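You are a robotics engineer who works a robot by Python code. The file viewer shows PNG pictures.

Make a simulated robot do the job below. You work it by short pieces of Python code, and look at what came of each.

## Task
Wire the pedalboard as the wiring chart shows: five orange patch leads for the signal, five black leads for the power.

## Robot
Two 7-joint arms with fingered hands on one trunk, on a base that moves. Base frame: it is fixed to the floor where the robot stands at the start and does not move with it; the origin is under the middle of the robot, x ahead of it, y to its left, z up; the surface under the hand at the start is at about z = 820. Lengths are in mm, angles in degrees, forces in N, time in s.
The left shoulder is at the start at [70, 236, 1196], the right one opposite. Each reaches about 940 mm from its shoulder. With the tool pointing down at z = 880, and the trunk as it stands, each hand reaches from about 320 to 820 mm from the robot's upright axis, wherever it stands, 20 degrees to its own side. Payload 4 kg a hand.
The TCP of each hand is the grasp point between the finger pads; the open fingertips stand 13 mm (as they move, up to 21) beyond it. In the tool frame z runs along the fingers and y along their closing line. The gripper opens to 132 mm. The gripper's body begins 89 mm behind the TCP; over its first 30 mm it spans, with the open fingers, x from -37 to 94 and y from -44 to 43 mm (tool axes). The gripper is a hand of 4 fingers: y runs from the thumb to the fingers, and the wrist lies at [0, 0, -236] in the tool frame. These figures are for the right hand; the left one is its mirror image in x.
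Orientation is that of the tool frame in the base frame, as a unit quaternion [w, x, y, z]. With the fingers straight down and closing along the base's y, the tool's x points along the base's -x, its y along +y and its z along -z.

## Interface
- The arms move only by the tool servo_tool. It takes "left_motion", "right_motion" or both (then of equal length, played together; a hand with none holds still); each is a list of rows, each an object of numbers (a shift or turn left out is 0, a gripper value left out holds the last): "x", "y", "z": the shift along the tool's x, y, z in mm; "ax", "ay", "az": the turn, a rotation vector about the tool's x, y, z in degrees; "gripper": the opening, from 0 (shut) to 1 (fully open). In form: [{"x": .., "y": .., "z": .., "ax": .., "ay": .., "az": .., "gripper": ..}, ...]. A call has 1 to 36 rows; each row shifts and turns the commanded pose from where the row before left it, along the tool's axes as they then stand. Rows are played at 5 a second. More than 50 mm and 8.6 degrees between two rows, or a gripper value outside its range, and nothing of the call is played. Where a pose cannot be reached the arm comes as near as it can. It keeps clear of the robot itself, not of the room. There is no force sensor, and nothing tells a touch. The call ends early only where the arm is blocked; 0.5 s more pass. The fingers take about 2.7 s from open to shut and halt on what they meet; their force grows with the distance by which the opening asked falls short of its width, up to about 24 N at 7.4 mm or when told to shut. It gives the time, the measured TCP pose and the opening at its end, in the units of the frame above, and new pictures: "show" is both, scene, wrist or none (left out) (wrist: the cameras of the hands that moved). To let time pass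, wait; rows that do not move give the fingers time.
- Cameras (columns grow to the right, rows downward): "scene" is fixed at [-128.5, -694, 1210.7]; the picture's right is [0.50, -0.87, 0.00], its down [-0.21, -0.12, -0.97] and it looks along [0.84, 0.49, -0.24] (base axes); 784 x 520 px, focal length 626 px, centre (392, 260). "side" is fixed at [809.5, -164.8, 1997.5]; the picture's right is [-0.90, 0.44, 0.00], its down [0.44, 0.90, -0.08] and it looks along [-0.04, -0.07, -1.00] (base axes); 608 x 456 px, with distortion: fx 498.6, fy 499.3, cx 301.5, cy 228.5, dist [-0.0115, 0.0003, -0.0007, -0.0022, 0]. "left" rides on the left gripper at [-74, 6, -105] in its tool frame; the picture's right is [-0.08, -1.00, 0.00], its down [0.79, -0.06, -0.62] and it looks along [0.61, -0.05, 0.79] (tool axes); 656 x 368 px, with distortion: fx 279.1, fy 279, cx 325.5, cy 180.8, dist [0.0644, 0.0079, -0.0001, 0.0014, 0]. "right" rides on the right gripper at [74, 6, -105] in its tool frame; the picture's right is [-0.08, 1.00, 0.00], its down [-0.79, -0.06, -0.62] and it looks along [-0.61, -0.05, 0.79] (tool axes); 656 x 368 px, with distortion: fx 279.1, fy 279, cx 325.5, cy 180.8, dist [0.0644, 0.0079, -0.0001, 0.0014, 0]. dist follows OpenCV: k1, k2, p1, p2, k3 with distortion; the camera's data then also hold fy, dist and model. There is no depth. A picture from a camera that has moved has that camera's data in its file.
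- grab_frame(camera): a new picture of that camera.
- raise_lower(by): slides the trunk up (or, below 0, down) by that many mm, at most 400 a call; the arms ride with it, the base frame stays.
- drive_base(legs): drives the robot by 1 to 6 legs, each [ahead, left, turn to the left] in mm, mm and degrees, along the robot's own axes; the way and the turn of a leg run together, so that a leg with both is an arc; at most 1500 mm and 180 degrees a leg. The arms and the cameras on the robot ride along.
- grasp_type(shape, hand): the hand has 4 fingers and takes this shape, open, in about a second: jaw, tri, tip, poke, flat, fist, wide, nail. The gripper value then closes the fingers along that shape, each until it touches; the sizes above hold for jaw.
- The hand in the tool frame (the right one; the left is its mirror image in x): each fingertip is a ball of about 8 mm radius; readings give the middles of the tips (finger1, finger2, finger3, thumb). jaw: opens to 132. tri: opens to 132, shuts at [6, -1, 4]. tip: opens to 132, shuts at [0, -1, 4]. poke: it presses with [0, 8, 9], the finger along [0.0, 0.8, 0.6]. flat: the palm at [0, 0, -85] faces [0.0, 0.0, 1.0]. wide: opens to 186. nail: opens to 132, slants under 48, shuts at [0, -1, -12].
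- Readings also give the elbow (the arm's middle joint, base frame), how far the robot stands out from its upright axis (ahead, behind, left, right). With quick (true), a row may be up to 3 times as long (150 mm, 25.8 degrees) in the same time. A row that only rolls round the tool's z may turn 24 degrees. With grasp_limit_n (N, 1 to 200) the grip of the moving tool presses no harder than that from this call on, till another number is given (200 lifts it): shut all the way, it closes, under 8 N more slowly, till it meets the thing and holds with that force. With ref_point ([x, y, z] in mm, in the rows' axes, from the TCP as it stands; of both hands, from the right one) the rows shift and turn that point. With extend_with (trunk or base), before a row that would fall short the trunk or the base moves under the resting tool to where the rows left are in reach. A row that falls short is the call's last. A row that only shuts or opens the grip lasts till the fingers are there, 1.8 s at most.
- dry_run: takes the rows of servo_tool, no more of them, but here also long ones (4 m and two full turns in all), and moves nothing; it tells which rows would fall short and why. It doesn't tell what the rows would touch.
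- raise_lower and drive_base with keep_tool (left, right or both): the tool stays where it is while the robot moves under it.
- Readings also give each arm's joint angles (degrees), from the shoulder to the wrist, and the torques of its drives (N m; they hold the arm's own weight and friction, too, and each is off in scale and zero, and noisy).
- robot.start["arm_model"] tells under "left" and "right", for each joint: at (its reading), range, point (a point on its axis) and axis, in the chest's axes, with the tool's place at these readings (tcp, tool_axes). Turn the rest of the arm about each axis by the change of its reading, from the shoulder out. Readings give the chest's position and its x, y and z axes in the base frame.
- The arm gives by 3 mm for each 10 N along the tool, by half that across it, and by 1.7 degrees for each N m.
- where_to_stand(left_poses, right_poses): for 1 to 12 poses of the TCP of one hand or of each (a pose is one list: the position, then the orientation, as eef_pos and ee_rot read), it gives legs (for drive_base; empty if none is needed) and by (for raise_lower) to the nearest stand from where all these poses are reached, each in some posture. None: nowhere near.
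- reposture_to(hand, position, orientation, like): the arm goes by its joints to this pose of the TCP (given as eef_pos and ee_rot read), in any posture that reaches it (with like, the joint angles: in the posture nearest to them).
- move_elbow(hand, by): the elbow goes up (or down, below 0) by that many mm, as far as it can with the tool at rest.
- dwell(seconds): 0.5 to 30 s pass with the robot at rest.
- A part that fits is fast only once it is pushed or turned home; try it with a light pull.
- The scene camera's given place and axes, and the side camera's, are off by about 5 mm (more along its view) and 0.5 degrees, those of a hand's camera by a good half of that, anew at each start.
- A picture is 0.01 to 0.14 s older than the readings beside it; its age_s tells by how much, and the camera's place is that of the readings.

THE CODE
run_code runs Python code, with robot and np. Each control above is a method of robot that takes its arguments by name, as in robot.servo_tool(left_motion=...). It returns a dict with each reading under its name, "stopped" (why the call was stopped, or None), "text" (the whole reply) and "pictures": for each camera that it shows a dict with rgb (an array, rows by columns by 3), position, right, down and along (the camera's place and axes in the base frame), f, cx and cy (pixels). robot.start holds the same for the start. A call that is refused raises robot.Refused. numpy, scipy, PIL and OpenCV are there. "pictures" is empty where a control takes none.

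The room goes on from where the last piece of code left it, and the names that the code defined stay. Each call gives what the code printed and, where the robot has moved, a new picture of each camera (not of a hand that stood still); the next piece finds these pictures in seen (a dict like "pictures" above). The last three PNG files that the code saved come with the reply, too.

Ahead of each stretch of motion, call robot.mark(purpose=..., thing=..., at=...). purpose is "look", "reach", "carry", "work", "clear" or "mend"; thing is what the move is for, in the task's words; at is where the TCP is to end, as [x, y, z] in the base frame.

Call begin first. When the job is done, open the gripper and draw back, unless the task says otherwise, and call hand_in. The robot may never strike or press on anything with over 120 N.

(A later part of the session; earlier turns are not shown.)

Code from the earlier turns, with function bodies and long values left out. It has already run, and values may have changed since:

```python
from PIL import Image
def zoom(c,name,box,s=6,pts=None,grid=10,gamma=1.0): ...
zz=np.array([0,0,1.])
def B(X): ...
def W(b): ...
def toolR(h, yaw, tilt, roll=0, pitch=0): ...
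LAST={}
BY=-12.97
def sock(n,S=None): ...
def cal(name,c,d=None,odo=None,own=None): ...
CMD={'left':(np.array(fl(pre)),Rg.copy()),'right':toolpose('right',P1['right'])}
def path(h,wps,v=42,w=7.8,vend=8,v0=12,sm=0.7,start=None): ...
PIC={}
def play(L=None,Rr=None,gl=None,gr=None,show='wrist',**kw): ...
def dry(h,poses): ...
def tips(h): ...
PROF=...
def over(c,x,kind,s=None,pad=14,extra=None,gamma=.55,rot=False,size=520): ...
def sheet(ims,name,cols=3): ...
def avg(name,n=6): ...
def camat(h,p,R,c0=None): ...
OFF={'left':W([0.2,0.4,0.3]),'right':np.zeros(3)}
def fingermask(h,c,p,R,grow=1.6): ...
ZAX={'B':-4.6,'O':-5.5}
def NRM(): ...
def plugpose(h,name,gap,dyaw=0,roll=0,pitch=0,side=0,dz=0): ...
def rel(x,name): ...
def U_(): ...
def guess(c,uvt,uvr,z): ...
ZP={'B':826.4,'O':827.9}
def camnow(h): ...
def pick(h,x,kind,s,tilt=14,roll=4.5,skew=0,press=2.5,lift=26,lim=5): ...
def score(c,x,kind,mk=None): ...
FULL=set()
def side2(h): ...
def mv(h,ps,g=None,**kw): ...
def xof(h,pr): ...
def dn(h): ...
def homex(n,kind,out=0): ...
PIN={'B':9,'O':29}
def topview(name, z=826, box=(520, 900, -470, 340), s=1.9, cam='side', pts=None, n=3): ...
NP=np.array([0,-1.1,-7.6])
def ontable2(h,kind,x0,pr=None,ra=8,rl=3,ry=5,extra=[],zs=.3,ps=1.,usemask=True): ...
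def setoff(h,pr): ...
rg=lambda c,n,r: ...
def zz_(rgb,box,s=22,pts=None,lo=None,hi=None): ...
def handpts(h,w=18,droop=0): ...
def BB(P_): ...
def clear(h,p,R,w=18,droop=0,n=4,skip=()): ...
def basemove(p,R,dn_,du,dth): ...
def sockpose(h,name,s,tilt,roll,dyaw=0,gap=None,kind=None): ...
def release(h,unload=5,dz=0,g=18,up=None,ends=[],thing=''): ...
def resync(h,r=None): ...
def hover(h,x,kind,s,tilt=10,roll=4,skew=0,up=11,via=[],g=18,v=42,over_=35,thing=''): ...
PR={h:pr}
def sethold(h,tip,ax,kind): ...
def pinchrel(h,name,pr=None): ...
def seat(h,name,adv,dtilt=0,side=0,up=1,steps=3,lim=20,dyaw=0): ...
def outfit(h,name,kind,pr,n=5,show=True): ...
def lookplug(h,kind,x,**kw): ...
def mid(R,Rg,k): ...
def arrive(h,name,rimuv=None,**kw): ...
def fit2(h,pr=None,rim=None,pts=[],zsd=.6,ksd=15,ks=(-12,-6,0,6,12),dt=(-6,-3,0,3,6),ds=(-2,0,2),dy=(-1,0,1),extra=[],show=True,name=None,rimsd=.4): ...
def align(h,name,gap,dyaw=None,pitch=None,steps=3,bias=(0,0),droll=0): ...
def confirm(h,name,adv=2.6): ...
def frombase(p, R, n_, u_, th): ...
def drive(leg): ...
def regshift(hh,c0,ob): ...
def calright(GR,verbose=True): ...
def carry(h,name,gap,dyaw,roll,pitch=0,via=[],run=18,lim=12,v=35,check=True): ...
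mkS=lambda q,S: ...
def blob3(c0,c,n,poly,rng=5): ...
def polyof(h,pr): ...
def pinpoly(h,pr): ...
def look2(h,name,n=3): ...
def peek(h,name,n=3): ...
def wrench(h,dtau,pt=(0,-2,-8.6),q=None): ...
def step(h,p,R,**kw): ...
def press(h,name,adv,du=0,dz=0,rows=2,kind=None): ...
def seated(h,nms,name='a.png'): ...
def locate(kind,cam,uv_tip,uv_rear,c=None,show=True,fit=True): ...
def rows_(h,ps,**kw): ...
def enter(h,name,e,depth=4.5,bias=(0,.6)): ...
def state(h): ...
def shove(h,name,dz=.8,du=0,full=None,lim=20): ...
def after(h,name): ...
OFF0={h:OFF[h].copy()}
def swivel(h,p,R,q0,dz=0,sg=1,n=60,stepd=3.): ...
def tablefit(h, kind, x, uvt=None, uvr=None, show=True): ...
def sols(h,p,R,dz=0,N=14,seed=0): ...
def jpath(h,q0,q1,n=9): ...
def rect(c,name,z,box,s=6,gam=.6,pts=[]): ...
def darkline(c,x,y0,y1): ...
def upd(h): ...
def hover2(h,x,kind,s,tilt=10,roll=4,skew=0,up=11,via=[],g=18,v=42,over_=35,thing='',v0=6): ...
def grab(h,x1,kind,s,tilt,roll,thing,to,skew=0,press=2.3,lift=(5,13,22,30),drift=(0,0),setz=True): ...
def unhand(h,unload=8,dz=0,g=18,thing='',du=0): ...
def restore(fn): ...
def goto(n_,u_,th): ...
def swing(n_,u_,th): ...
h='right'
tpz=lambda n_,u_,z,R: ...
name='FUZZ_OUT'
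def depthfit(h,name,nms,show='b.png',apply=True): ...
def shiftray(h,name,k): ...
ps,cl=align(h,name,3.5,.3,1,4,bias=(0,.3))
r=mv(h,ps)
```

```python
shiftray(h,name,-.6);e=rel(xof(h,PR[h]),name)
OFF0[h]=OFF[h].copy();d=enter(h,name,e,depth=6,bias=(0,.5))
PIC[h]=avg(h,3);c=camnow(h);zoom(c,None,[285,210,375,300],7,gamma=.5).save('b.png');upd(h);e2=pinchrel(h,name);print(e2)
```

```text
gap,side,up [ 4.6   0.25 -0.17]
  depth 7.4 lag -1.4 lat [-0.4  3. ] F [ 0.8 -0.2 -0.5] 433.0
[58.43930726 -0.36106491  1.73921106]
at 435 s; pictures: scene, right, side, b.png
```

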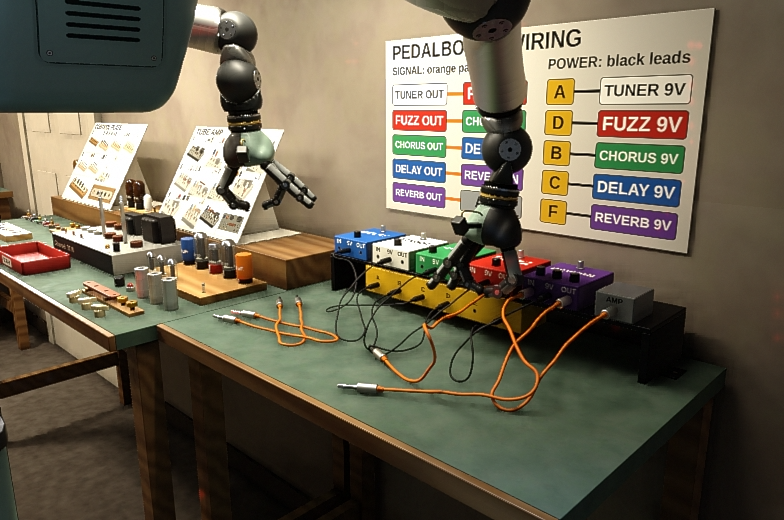

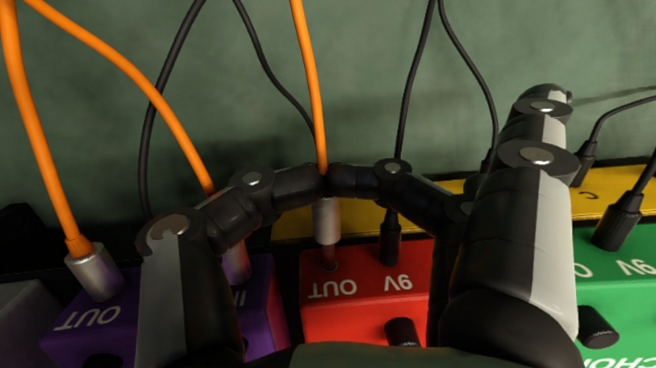

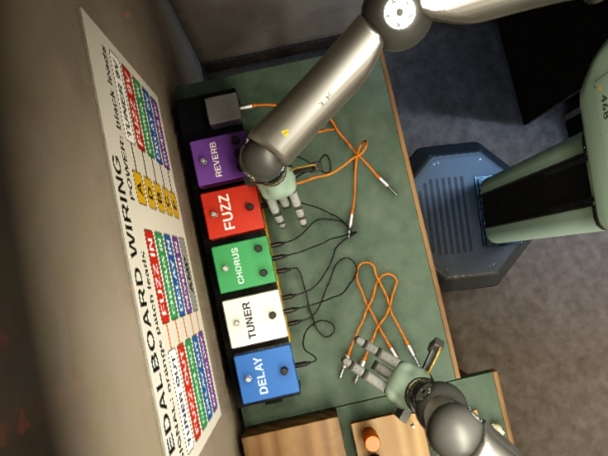

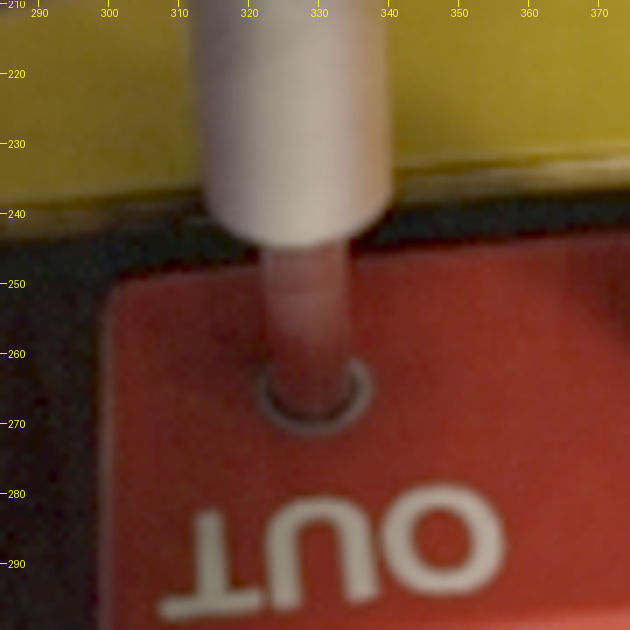

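```python
ok=shove(h,name,dz=-.3,du=.4);print(ok);pr=after(h,name);print(tips(h))
```

```text
depth 7.4 lag -1.4 lat [-0.4  3. ] F [ 0.8 -0.2 -0.5] 433.0
  depth 11.1 lag 3.9 lat [-0.3  3.2] F [8.7 0.1 1.1] 436.8
  depth 13.1 lag 10.9 lat [-1.1  2.3] F [24.5  1.8  0.5] 437.9
  depth 13.3 lag 6.8 lat [-1.1  2.7] F [16.5  0.9  2.2] 438.6
  depth 13.3 lag 6.8 lat [-0.5  1.2] F [16.3 -0.9 -0.3] 439.0
  depth 13.3 lag 6.8 lat [-0.2  0.9] F [15.7  0.9 -5.4] 439.5
  depth 14.0 lag 6.1 lat [-0.1  1.5] F [15.2  3.4 -0.5] 440.1
  depth 16.9 lag 3.2 lat [-0.9  3.2] F [8.1 1.  4.6] 440.9
  freed by (0, 3.5)
  depth 17.7 lag 11.4 lat [-0.3  3.2] F [22.8  2.7  3.1] 441.6
  depth 18.0 lag 6.8 lat [-0.4  3.6] F [15.9  1.7  3.1] 442.6
  depth 19.1 lag 5.6 lat [0.6 5. ] F [14.   0.4  1.5] 443.0
  depth 19.2 lag 5.5 lat [0.8 4.6] F [12.9  2.2 -3. ] 443.5
  depth 19.5 lag 5.3 lat [1.  5.1] F [15.4  2.8  2.1] 444.0
  freed by (2, 0.5)
  depth 27.1 lag 6.7 lat [-0.3  5.8] F [21.7  3.1  0.9] 444.8
  depth 30.5 lag 6.0 lat [-0.3  4.2] F [18.7  2.8  2.9] 445.7
  depth 30.4 lag 8.6 lat [-0.1  4.1] F [22.9  4.5  3.8] 446.3
  at the stop
True
 no sockets seen
 pinch [35.4  0.2  2.8]
[[ 23.1  86.7  -0.3]
 [ -1.    6.  -10.2]
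 [-23.3  78.2   3.8]
 [  0.  -10.6 -12.1]]
at 446 s; pictures: scene, right, side, a.png
```

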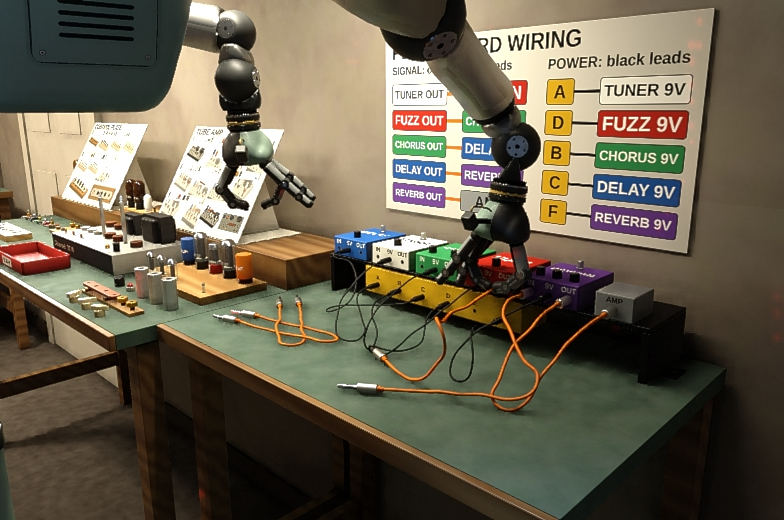

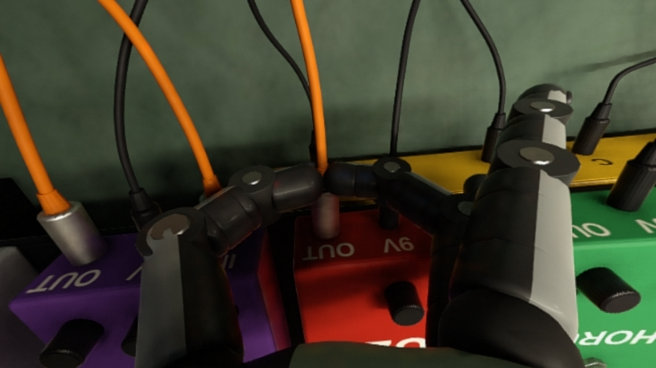

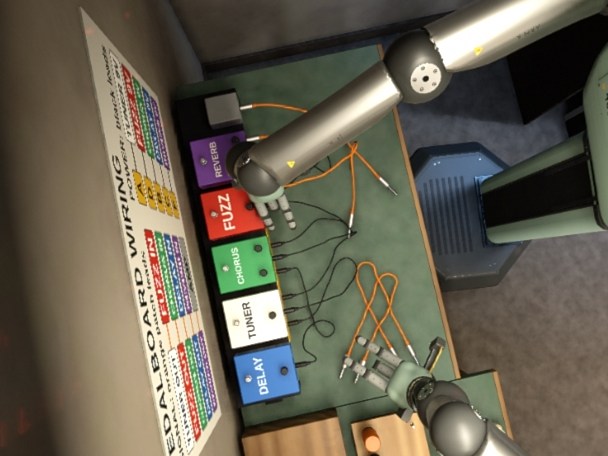

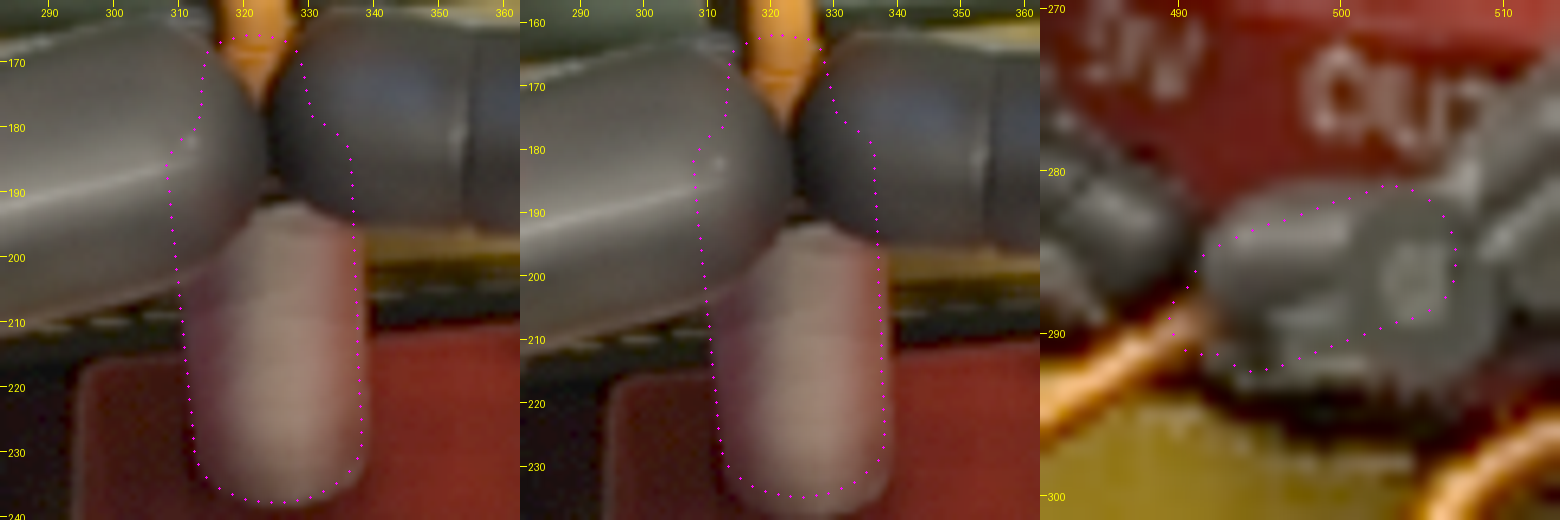

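```python
FULL.add(name);print(LAST['right_joint angles'])
p,R=CMD[h];print([clear(h,p-8*NRM()-1.5*zz+OFF[h],R,w,0,n=4,skip=(name,)) for w in(10,14,18)])
```

```text
[79.3, -12.0, -132.1, 20.9, -66.2, 39.1, 35.4]
[[(('REVERB_IN', 'thumb'), 1.4), (('FUZZ_9V', 'finger'), 5.5), (('pedals', 'idleF'), 10.4), (('knobs', 'idleF'), 16.1)], [(('REVERB_IN', 'thumb'), 0.0), (('FUZZ_9V', 'finger'), 5.4), (('pedals', 'idleF'), 10.4), (('knobs', 'idleF'), 16.1)], [(('REVERB_IN', 'thumb'), -1.2), (('FUZZ_9V', 'finger'), 5.2), (('pedals', 'idleF'), 10.4), (('knobs', 'idleF'), 16.1)]]
at 446 s; pictures: none, as the robot has not moved
```

```python
def unhand2(h,unload=8,dz=0,g=13,thing='',du=1):
    p,R=CMD[h];p1=p-unload*NRM()+dz*zz+du*U_();d=dn(h);K,G=side2(h)
    robot.mark(purpose='clear',thing=thing,at=(p1-30*d-45*NRM()).tolist())
    play(**{K:[(p1,R),(p1,R)],G:[None,g]},show='none')
    return [(p1-2*d-14*NRM(),R),(p1-12*d-28*NRM(),R),(p1-38*d-45*NRM(),R)]
via=unhand2(h,8,-1.5,13,'orange patch lead in FUZZ OUT')
pt,Rt=W([660,-400,1075]),toolR(h,BY+50,5,3)
ps=path(h,via+[(pt,Rt)],v0=5,vend=12);r=dry(h,ps)
if 'every row' in r['text']:
    robot.mark(purpose='clear',thing='orange patch lead in FUZZ OUT',at=pt.tolist());r=mv(h,ps,[13,13,21])
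    cd=cal('side',avg('side',5));cs=cal('scene',avg('scene',5))
    rect(cd,'a.png',828,(540,900,-330,330),2.6,gam=.8);zoom(cs,None,[205,262,585,420],5,gamma=.8).save('b.png')
    zoom(cs,None,[260,305,345,350],14,gamma=.8).save('c.png')
```

```text
dry 11 every row is in reach
right fingertips at the last pose, as now bent (base frame): [[473.0, -474.0, 1090.0], [544.0, -530.0, 1086.0], [509.0, -445.0, 1094.0], [563.0, -555.0, 1087.0]]
right rows 11 B [ 657.1 -401.9 1075.8] err [-2.95 -1.89  0.77] [ 0.29  0.14 -0.05] w 19.2 tips [-0.7, 18.8, -10.6] [-0.3, -20.0, -12.5] q [ 107.   62. -113.  113.  -75.    8.   -6.] t 451.1
at 451 s; pictures: scene, right, side, a.png, b.png, c.png
```

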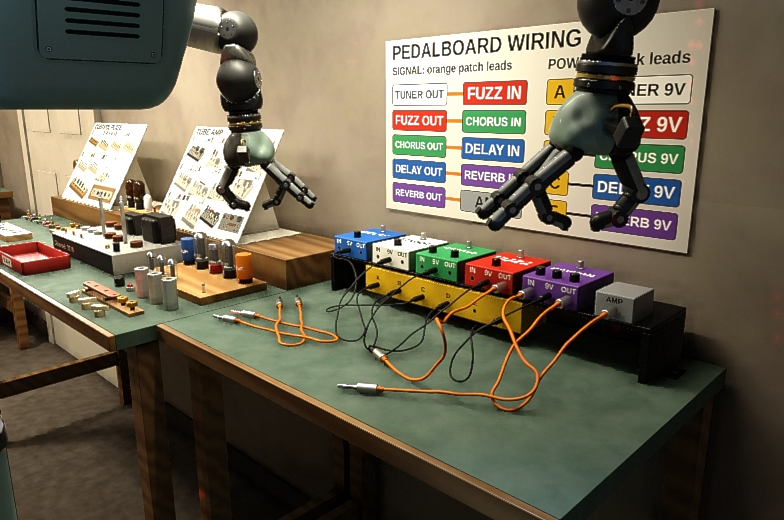

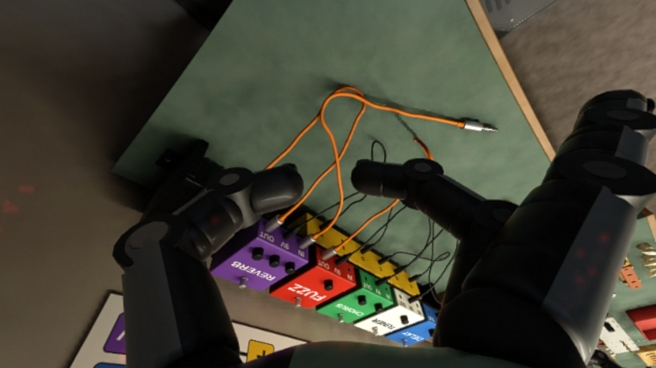

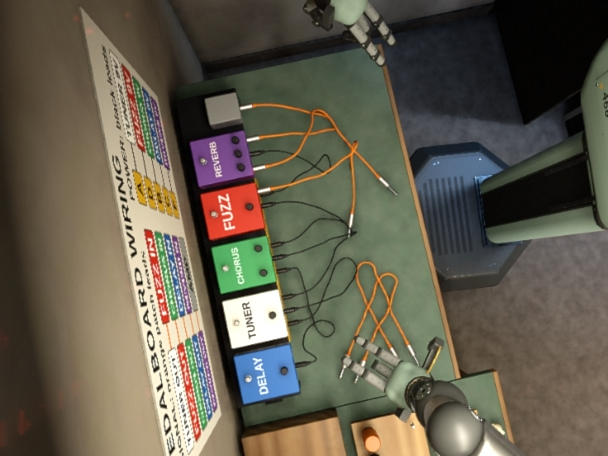

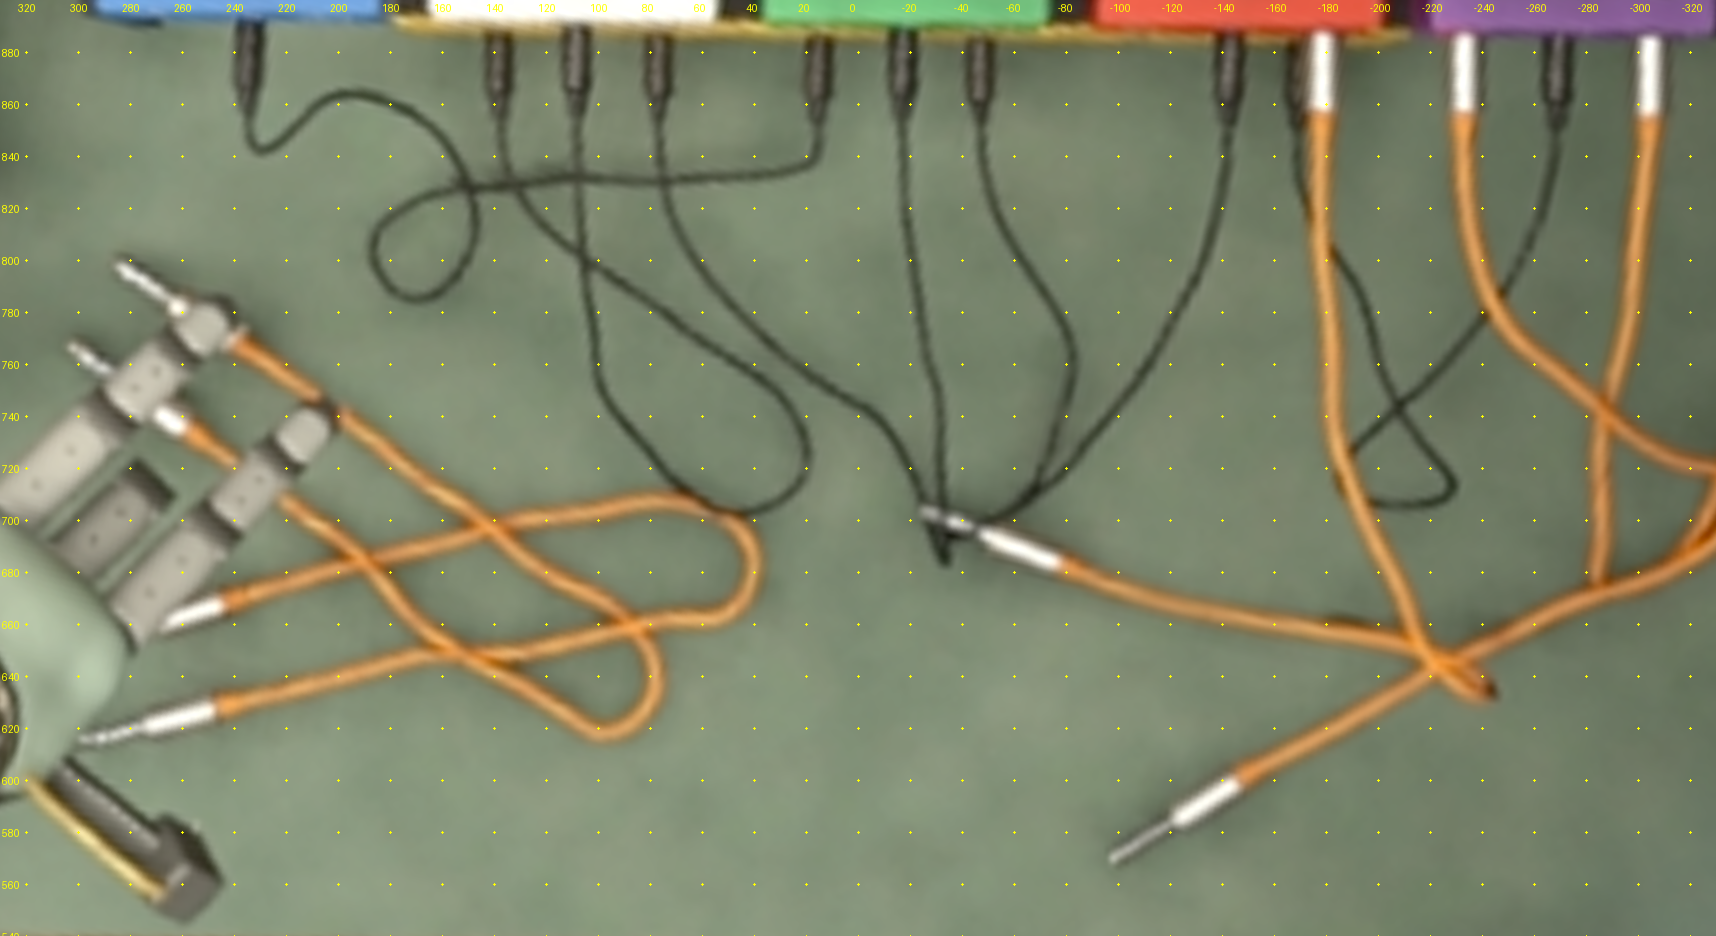

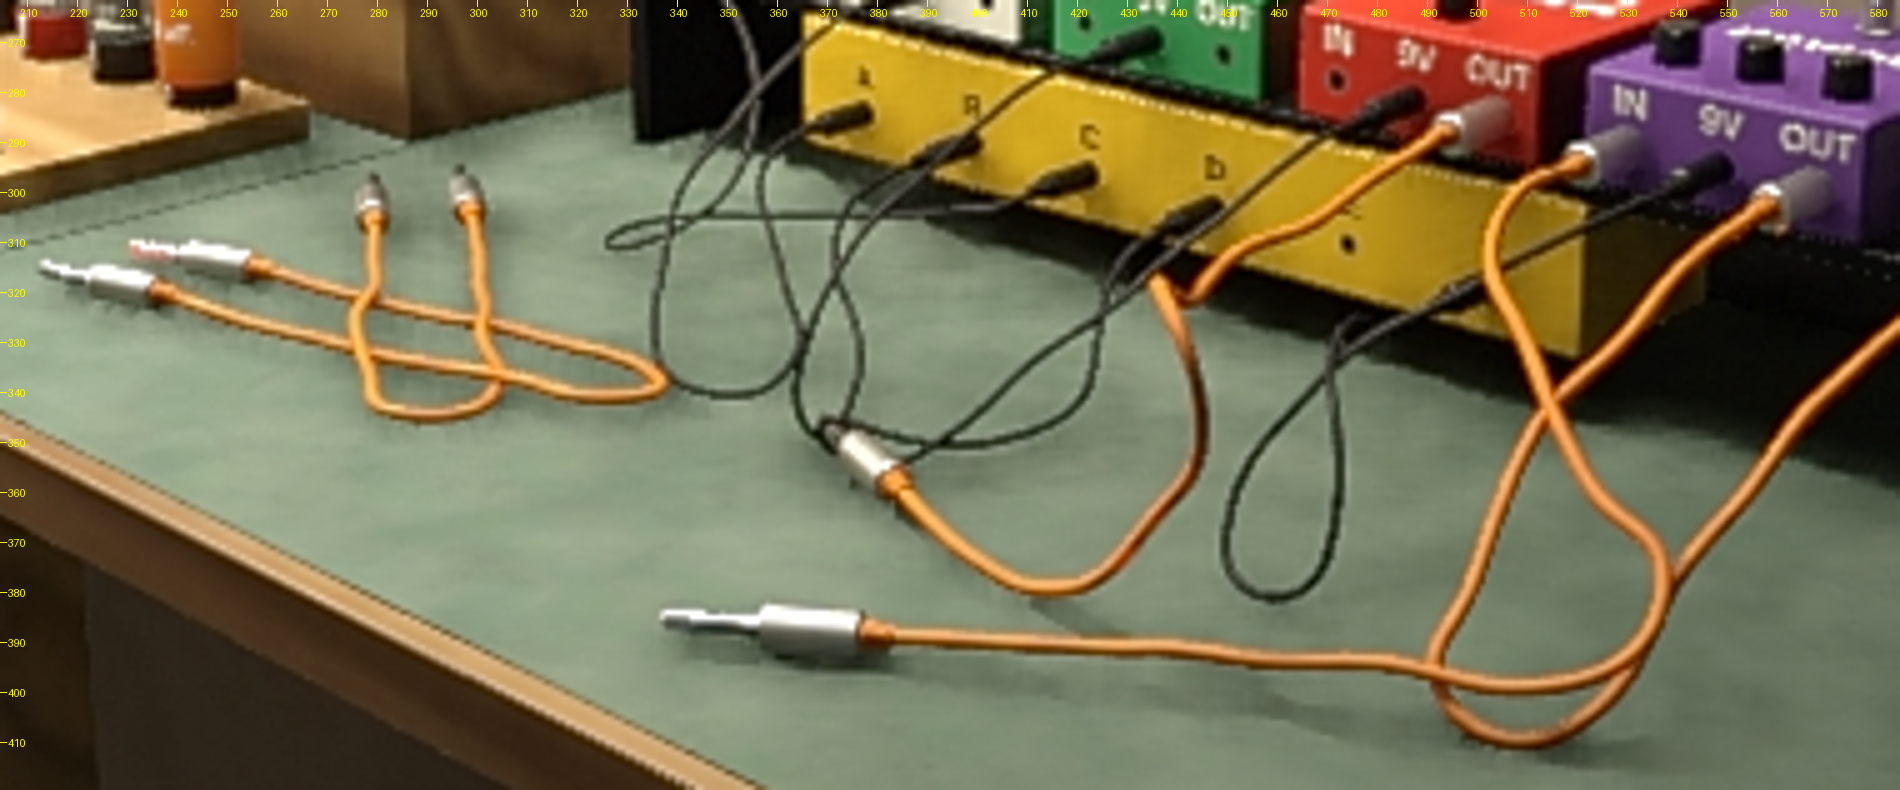

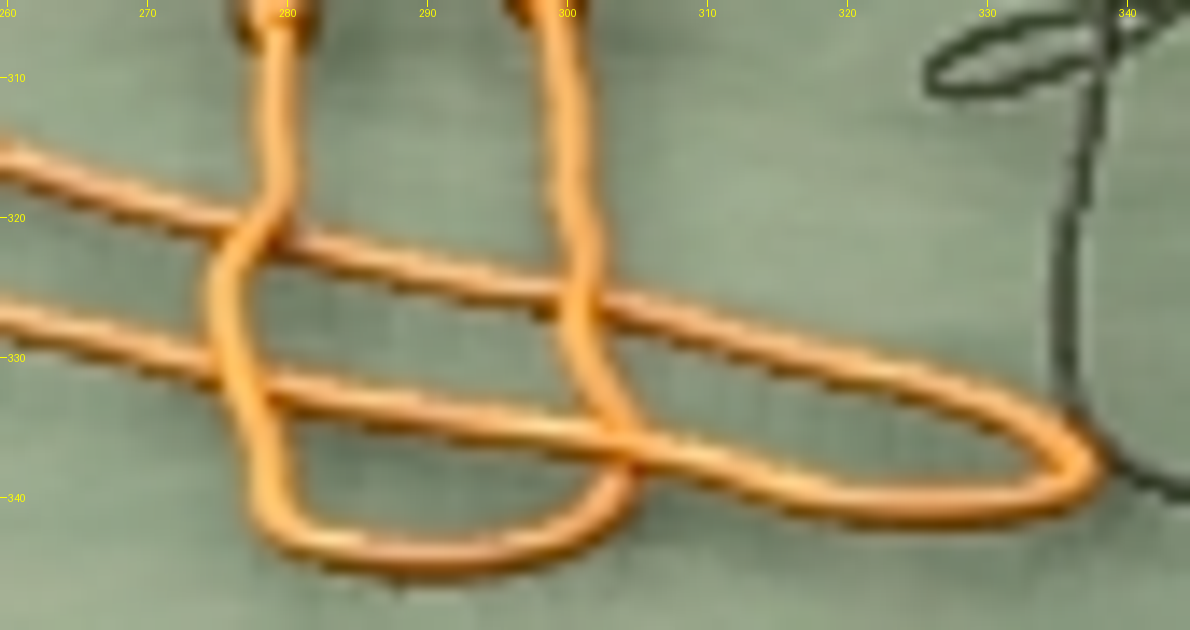

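```python
import inspect
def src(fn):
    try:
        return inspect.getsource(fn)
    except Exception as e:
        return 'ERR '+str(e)
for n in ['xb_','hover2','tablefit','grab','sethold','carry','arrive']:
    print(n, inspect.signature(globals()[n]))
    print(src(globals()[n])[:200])
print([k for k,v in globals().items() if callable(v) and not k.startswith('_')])
```

```text
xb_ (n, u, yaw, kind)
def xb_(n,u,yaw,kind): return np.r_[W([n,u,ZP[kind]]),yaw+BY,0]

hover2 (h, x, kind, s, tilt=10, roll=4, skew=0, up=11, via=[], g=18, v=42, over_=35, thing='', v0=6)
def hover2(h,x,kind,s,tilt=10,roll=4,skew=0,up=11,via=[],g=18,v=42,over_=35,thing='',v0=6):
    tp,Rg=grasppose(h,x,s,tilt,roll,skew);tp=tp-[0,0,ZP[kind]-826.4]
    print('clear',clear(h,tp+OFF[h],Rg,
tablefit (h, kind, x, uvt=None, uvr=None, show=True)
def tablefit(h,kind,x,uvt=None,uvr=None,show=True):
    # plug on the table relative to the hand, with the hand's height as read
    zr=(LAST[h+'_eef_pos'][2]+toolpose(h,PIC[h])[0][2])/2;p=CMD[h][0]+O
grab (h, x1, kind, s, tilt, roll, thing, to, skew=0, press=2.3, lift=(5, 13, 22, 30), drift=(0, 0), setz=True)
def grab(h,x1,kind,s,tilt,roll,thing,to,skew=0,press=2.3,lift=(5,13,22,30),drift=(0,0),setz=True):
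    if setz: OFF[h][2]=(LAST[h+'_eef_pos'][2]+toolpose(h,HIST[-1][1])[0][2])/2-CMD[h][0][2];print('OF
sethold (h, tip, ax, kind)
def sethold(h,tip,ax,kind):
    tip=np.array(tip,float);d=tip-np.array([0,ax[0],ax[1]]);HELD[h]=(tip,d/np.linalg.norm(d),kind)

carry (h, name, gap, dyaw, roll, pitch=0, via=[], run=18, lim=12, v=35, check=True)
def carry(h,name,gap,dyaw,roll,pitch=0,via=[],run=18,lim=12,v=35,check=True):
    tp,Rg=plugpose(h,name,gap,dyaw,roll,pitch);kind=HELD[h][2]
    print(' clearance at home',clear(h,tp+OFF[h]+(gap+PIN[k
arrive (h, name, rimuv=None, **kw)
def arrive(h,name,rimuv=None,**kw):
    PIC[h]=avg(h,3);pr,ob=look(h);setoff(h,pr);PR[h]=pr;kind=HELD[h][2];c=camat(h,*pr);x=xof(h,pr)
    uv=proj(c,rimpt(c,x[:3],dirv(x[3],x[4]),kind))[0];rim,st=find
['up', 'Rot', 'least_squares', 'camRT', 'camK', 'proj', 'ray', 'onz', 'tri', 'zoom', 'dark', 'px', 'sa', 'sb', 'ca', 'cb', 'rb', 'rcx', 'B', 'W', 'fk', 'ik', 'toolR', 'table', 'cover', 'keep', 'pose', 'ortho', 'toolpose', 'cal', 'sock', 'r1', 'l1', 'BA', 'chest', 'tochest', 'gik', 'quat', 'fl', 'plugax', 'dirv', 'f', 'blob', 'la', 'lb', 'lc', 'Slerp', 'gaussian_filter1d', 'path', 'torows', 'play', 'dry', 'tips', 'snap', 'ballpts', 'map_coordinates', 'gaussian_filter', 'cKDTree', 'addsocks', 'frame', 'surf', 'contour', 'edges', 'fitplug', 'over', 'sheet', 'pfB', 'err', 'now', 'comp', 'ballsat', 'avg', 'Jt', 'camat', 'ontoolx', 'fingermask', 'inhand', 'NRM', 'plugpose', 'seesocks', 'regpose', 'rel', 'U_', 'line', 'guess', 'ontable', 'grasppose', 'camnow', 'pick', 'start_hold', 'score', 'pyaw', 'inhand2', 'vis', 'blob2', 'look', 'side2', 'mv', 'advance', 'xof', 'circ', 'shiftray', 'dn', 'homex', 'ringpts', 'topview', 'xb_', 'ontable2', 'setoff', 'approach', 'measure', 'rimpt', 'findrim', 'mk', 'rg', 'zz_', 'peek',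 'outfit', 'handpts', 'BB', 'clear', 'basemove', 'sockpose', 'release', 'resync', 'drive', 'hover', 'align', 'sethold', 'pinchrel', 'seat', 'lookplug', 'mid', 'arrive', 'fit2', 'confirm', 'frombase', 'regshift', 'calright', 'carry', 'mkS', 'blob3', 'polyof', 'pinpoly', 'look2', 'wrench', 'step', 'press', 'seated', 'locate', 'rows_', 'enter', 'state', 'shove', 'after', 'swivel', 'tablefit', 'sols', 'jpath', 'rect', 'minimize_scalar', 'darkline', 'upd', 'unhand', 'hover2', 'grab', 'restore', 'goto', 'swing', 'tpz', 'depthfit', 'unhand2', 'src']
at 451 s; pictures: none, as the robot has not moved
```

```python
for k in ['scene','side','left','right']: avg(k,4)
Image.fromarray(PIC['scene']['rgb']).resize((1568,1040),Image.BICUBIC).save('a.png')
Image.fromarray(PIC['side']['rgb']).resize((1216,912),Image.BICUBIC).save('b.png')
Image.fromarray(PIC['left']['rgb']).resize((1312,736),Image.BICUBIC).save('c.png')
print({k:v for k,v in LAST.items() if k!='text'})
```

```text
{'stopped': None, 'clock': 451.1, 'left_eef_pos': [738.5, 97.9, 1019.7], 'left_ee_rot': [0.024, 0.96, 0.277, 0.045], 'left_gripper_width': 20.5, 'left_shape': 'nail', 'left_fingertips': [[-23.2, 100.9, -11.0], [0.4, 18.0, -11.5], [22.3, 101.9, -11.2], [0.5, -20.1, -12.2]], 'left_joint angles': [90.5, 70.7, -103.0, 121.9, -76.1, -11.5, 102.2], 'left_joint torques': [13.63, -0.91, 10.0, 1.89, 0.2, -0.58, -0.12], 'left_elbow': [603.6, 361.0, 1390.7], 'right_eef_pos': [552.4, -538.8, 1074.5], 'right_ee_rot': [0.033, -0.316, 0.947, 0.041], 'right_gripper_width': 19.2, 'right_shape': 'nail', 'right_fingertips': [[22.4, 103.1, -11.8], [-0.7, 18.8, -10.6], [-23.8, 103.4, -12.0], [-0.3, -20.0, -12.5]], 'right_joint angles': [106.6, 61.7, -112.6, 112.9, -74.7, 7.7, -6.2], 'right_joint torques': [22.01, -3.38, 7.34, -0.92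, 0.15, 0.13, 0.19], 'right_elbow': [274.9, -668.4, 1441.8], 'trunk travel left (down, up)': [-872.0, 68.0], 'robot x, y, heading': [217.2, -86.2, -19.8], 'stands out': [540.0, 288.0, 627.0, 606.0], 'chest position': [218.4, -87.2, 1394.5], 'chest axes': [[0.9405, -0.3399, -0.003], [0.3399, 0.9405, 0.0], [0.0028, -0.001, 1.0]], 'arm_model': {'left': {'at': [132.37, 12.76, -114.82, 81.86, -83.69, 42.37, -117.76], 'range': [[-66.0, 170.0], [-23.0, 147.0], [-147.0, 147.0], [2.0, 144.0], [-84.0, 84.0], [-115.0, 115.0], [-172.0, 172.0]], 'point': [[65.9, 163.3, 0.4], [65.9, 236.5, 0.3], [140.7, 259.6, 69.0], [328.9, 285.6, 224.0], [497.5, 59.7, 223.5], [544.7, 84.3, 165.8], [545.0, 84.2, 110.8]], 'axis': [[0.0, -1.0, 0.0008], [-0.6765, 0.0006, 0.7365], [-0.7183, -0.2214, -0.6596], [0.5457, 0.4088, -0.7315], [-0.6499, -0.3445, -0.6774], [-0.4658, 0.8849, -0.0032], [-0.0056, 0.0006, 1.0]], 'slides': [False, False, False, False, False, False, False], 'tcp': [546.0, 84.1, -70.6], 'tool_axes': [[-1.0, -0.0001, -0.0056], [-0.0001, 1.0, -0.0006], [0.0056, -0.0006, -1.0]]}, 'right': {'at': [-21.04, 145.82, 30.47, 104.25, -69.74, 47.41, 49.32], 'range': [[-66.0, 170.0], [-23.0, 147.0], [-147.0, 147.0], [2.0, 144.0], [-84.0, 84.0], [-115.0, 115.0], [-172.0, 172.0]], 'point': [[65.9, -161.3, 0.6], [65.9, -234.5, 0.7], [96.6, -293.0, 81.3], [196.6, -416.3, 268.1], [438.5, -277.5, 226.9], [482.6, -315.2, 174.1], [483.0, -315.3, 119.1]], 'axis': [[0.0, -1.0, 0.0008], [-0.9346, 0.0003, 0.3558], [0.2944, -0.5612, 0.7736], [-0.3016, 0.7136, 0.6324], [0.5085, -0.4406, 0.7398], [0.6522, 0.758, 0.0032], [0.0061, -0.001, -1.0]], 'slides': [False, False, False, False, False, False, False], 'tcp': [484.1, -315.5, -62.2], 'tool_axes': [[-1.0, 0.0004, -0.0061], [0.0004, 1.0, -0.001], [0.0061, -0.001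, -1.0]]}}, "left joints allow a turn about the tool's z of": [270.0, -70.0], "right joints allow a turn about the tool's z of": [180.0, -170.0], 'right hand out of reach, approached as far as the arm can': 'row 4 (row 4: joint 6 at its end (1 is at the shoulder); short by 20.0 mm and 3.0 degrees)'}
at 451 s; pictures: a.png, b.png, c.png
```

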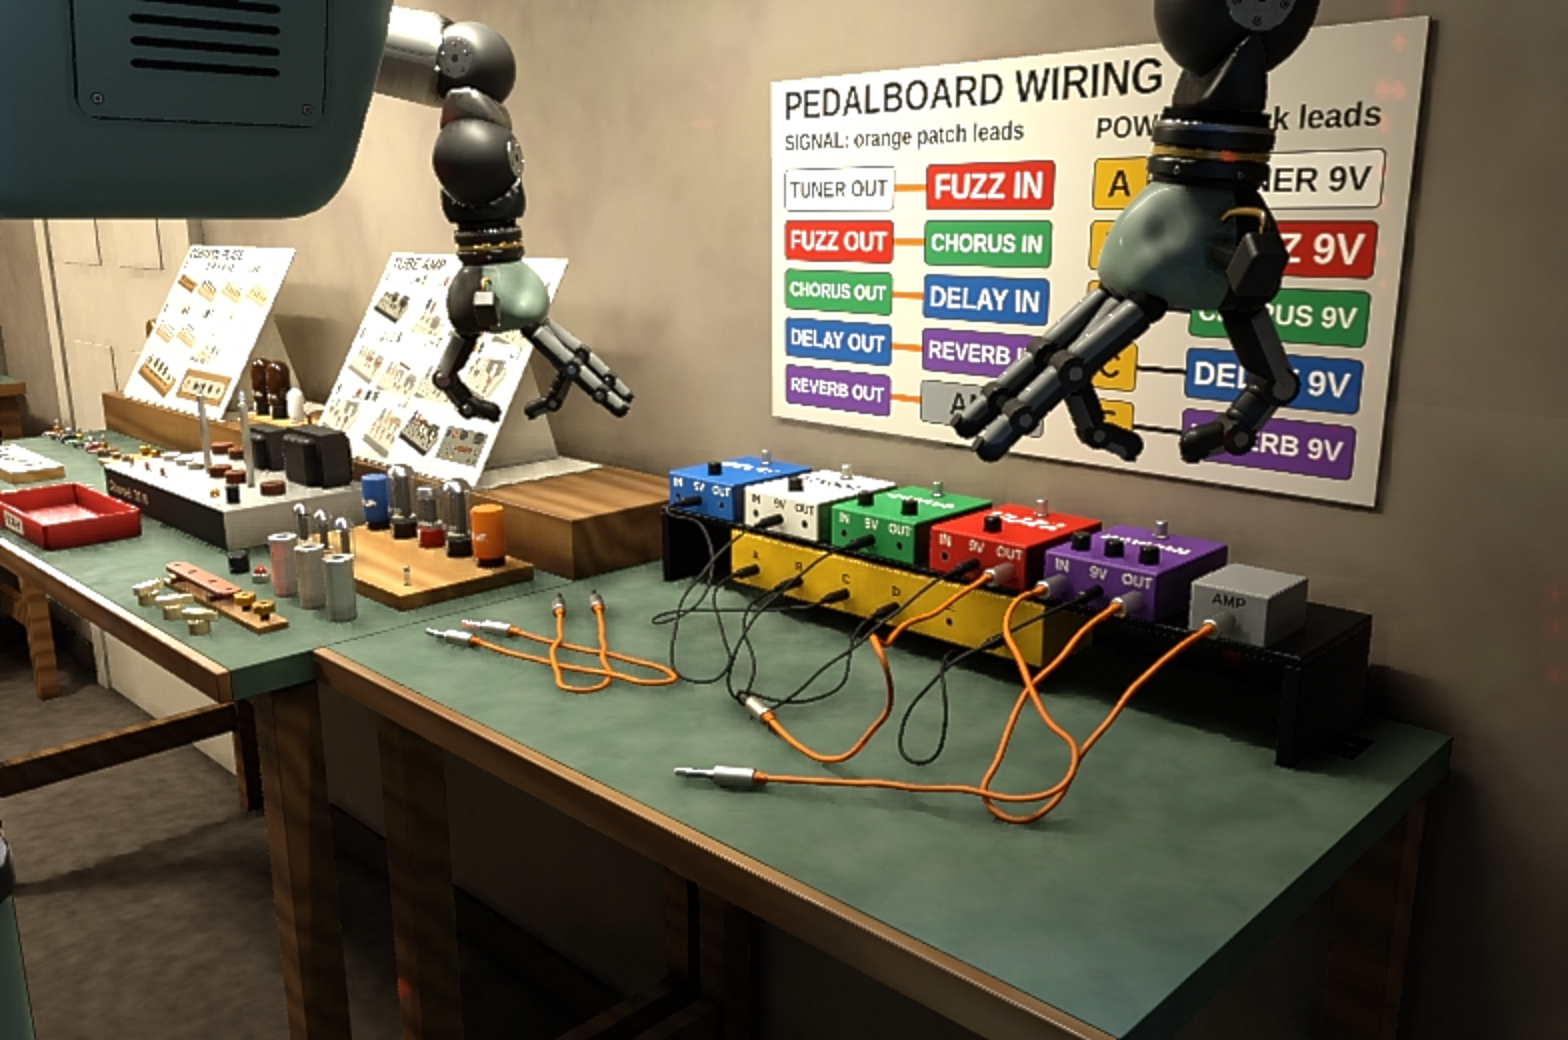

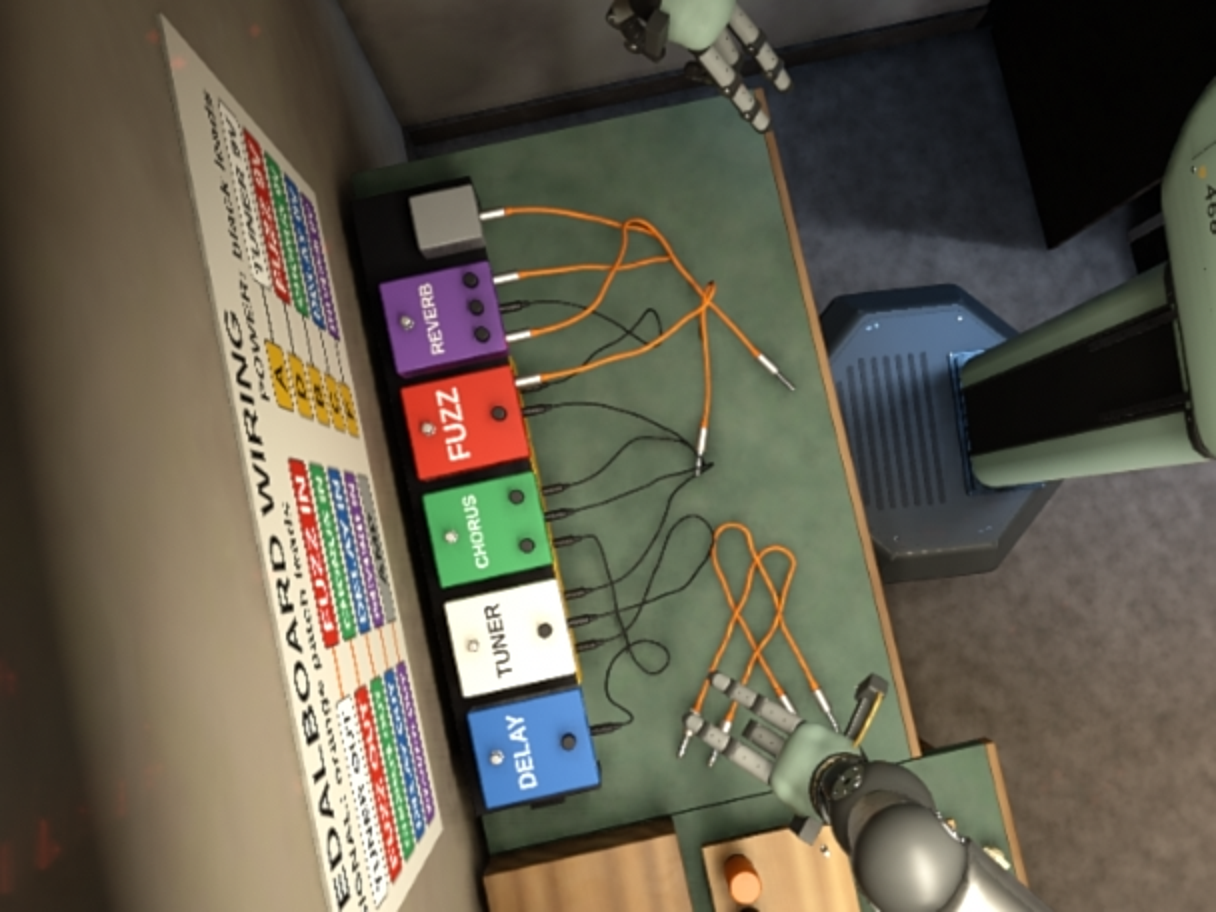

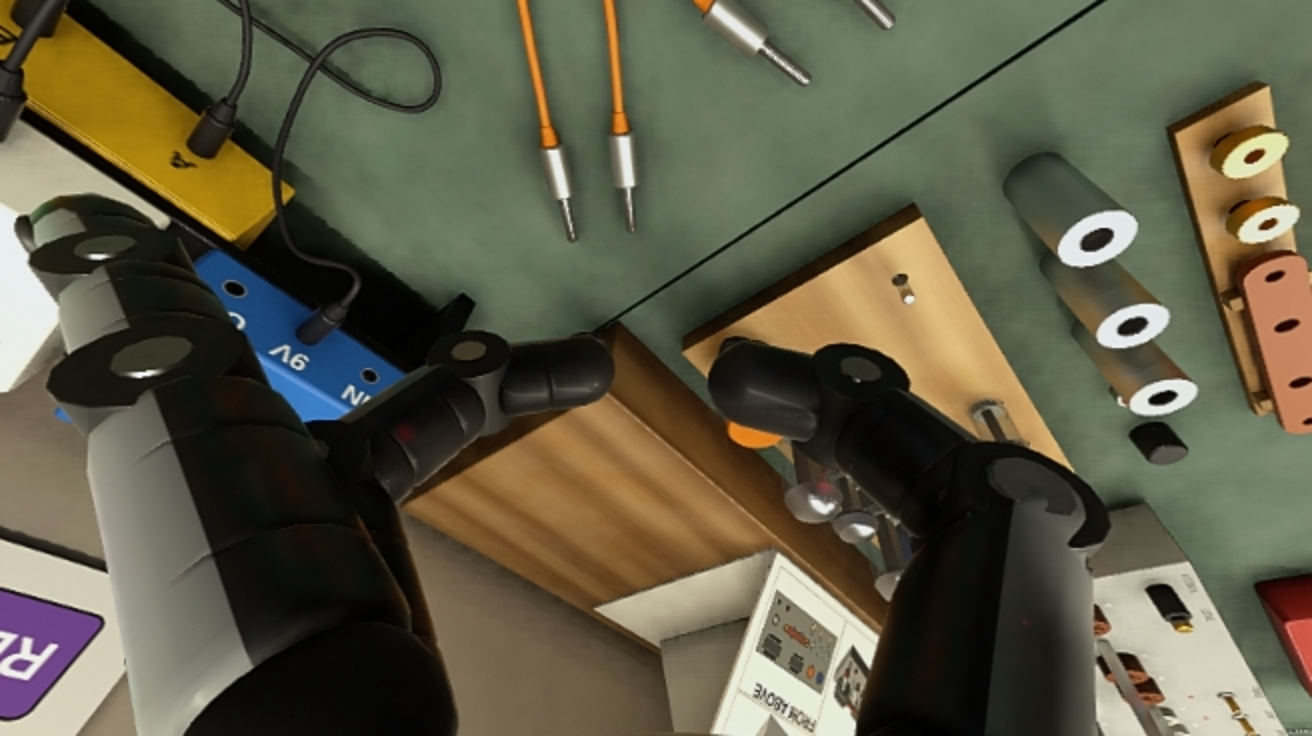

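```python
h='left';OFF[h]=np.zeros(3);ZAX['O']=-8.4
topview('a.png',box=(520,900,-400,360),s=2.0)
print(B(CMD[h][0]),B(np.array(LAST['left_eef_pos'])))
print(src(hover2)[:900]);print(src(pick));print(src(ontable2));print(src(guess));print(NP,ZP,PIN,PROF['O'])
```

```text
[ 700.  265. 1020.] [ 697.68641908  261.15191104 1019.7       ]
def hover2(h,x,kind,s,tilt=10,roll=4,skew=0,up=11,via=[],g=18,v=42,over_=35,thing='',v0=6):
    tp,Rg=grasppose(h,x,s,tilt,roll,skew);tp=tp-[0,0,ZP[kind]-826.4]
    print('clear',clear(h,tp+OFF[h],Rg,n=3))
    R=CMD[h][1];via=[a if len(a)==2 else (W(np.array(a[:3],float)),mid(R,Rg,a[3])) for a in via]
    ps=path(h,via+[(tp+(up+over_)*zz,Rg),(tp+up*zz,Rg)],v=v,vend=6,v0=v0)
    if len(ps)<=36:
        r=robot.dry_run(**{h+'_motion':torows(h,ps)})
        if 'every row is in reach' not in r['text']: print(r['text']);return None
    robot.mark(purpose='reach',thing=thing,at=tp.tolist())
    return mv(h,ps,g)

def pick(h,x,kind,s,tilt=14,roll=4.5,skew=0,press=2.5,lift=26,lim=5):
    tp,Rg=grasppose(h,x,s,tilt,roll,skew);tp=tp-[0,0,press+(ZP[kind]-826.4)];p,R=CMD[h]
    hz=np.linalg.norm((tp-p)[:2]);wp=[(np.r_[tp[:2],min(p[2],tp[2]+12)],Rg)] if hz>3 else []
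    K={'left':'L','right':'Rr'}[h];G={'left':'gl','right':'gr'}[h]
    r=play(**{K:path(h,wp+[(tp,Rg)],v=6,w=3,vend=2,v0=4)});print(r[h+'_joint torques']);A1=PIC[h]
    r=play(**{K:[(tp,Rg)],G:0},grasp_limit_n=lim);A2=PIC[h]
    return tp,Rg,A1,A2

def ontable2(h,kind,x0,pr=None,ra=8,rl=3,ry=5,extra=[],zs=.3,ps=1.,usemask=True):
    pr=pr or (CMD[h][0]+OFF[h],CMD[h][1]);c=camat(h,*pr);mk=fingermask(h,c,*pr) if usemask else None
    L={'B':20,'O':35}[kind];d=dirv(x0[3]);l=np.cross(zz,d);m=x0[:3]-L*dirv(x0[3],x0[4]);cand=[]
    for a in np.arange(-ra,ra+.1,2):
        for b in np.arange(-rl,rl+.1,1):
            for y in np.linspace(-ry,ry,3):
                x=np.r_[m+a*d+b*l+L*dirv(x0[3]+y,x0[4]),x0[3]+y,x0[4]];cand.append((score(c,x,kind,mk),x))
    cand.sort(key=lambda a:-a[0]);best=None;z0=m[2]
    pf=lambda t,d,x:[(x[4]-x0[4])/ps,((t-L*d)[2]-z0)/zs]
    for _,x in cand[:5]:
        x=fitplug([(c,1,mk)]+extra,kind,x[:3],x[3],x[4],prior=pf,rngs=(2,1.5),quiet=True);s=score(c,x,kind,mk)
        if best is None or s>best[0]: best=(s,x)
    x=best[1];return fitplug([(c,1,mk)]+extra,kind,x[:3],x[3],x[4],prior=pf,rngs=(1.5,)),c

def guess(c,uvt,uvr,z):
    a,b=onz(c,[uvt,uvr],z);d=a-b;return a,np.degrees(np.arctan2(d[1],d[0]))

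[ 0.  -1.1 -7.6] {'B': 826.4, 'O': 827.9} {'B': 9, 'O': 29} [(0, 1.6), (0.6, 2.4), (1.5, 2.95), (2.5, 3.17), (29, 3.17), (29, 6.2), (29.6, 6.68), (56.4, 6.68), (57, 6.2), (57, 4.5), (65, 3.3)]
at 451 s; pictures: a.png
```

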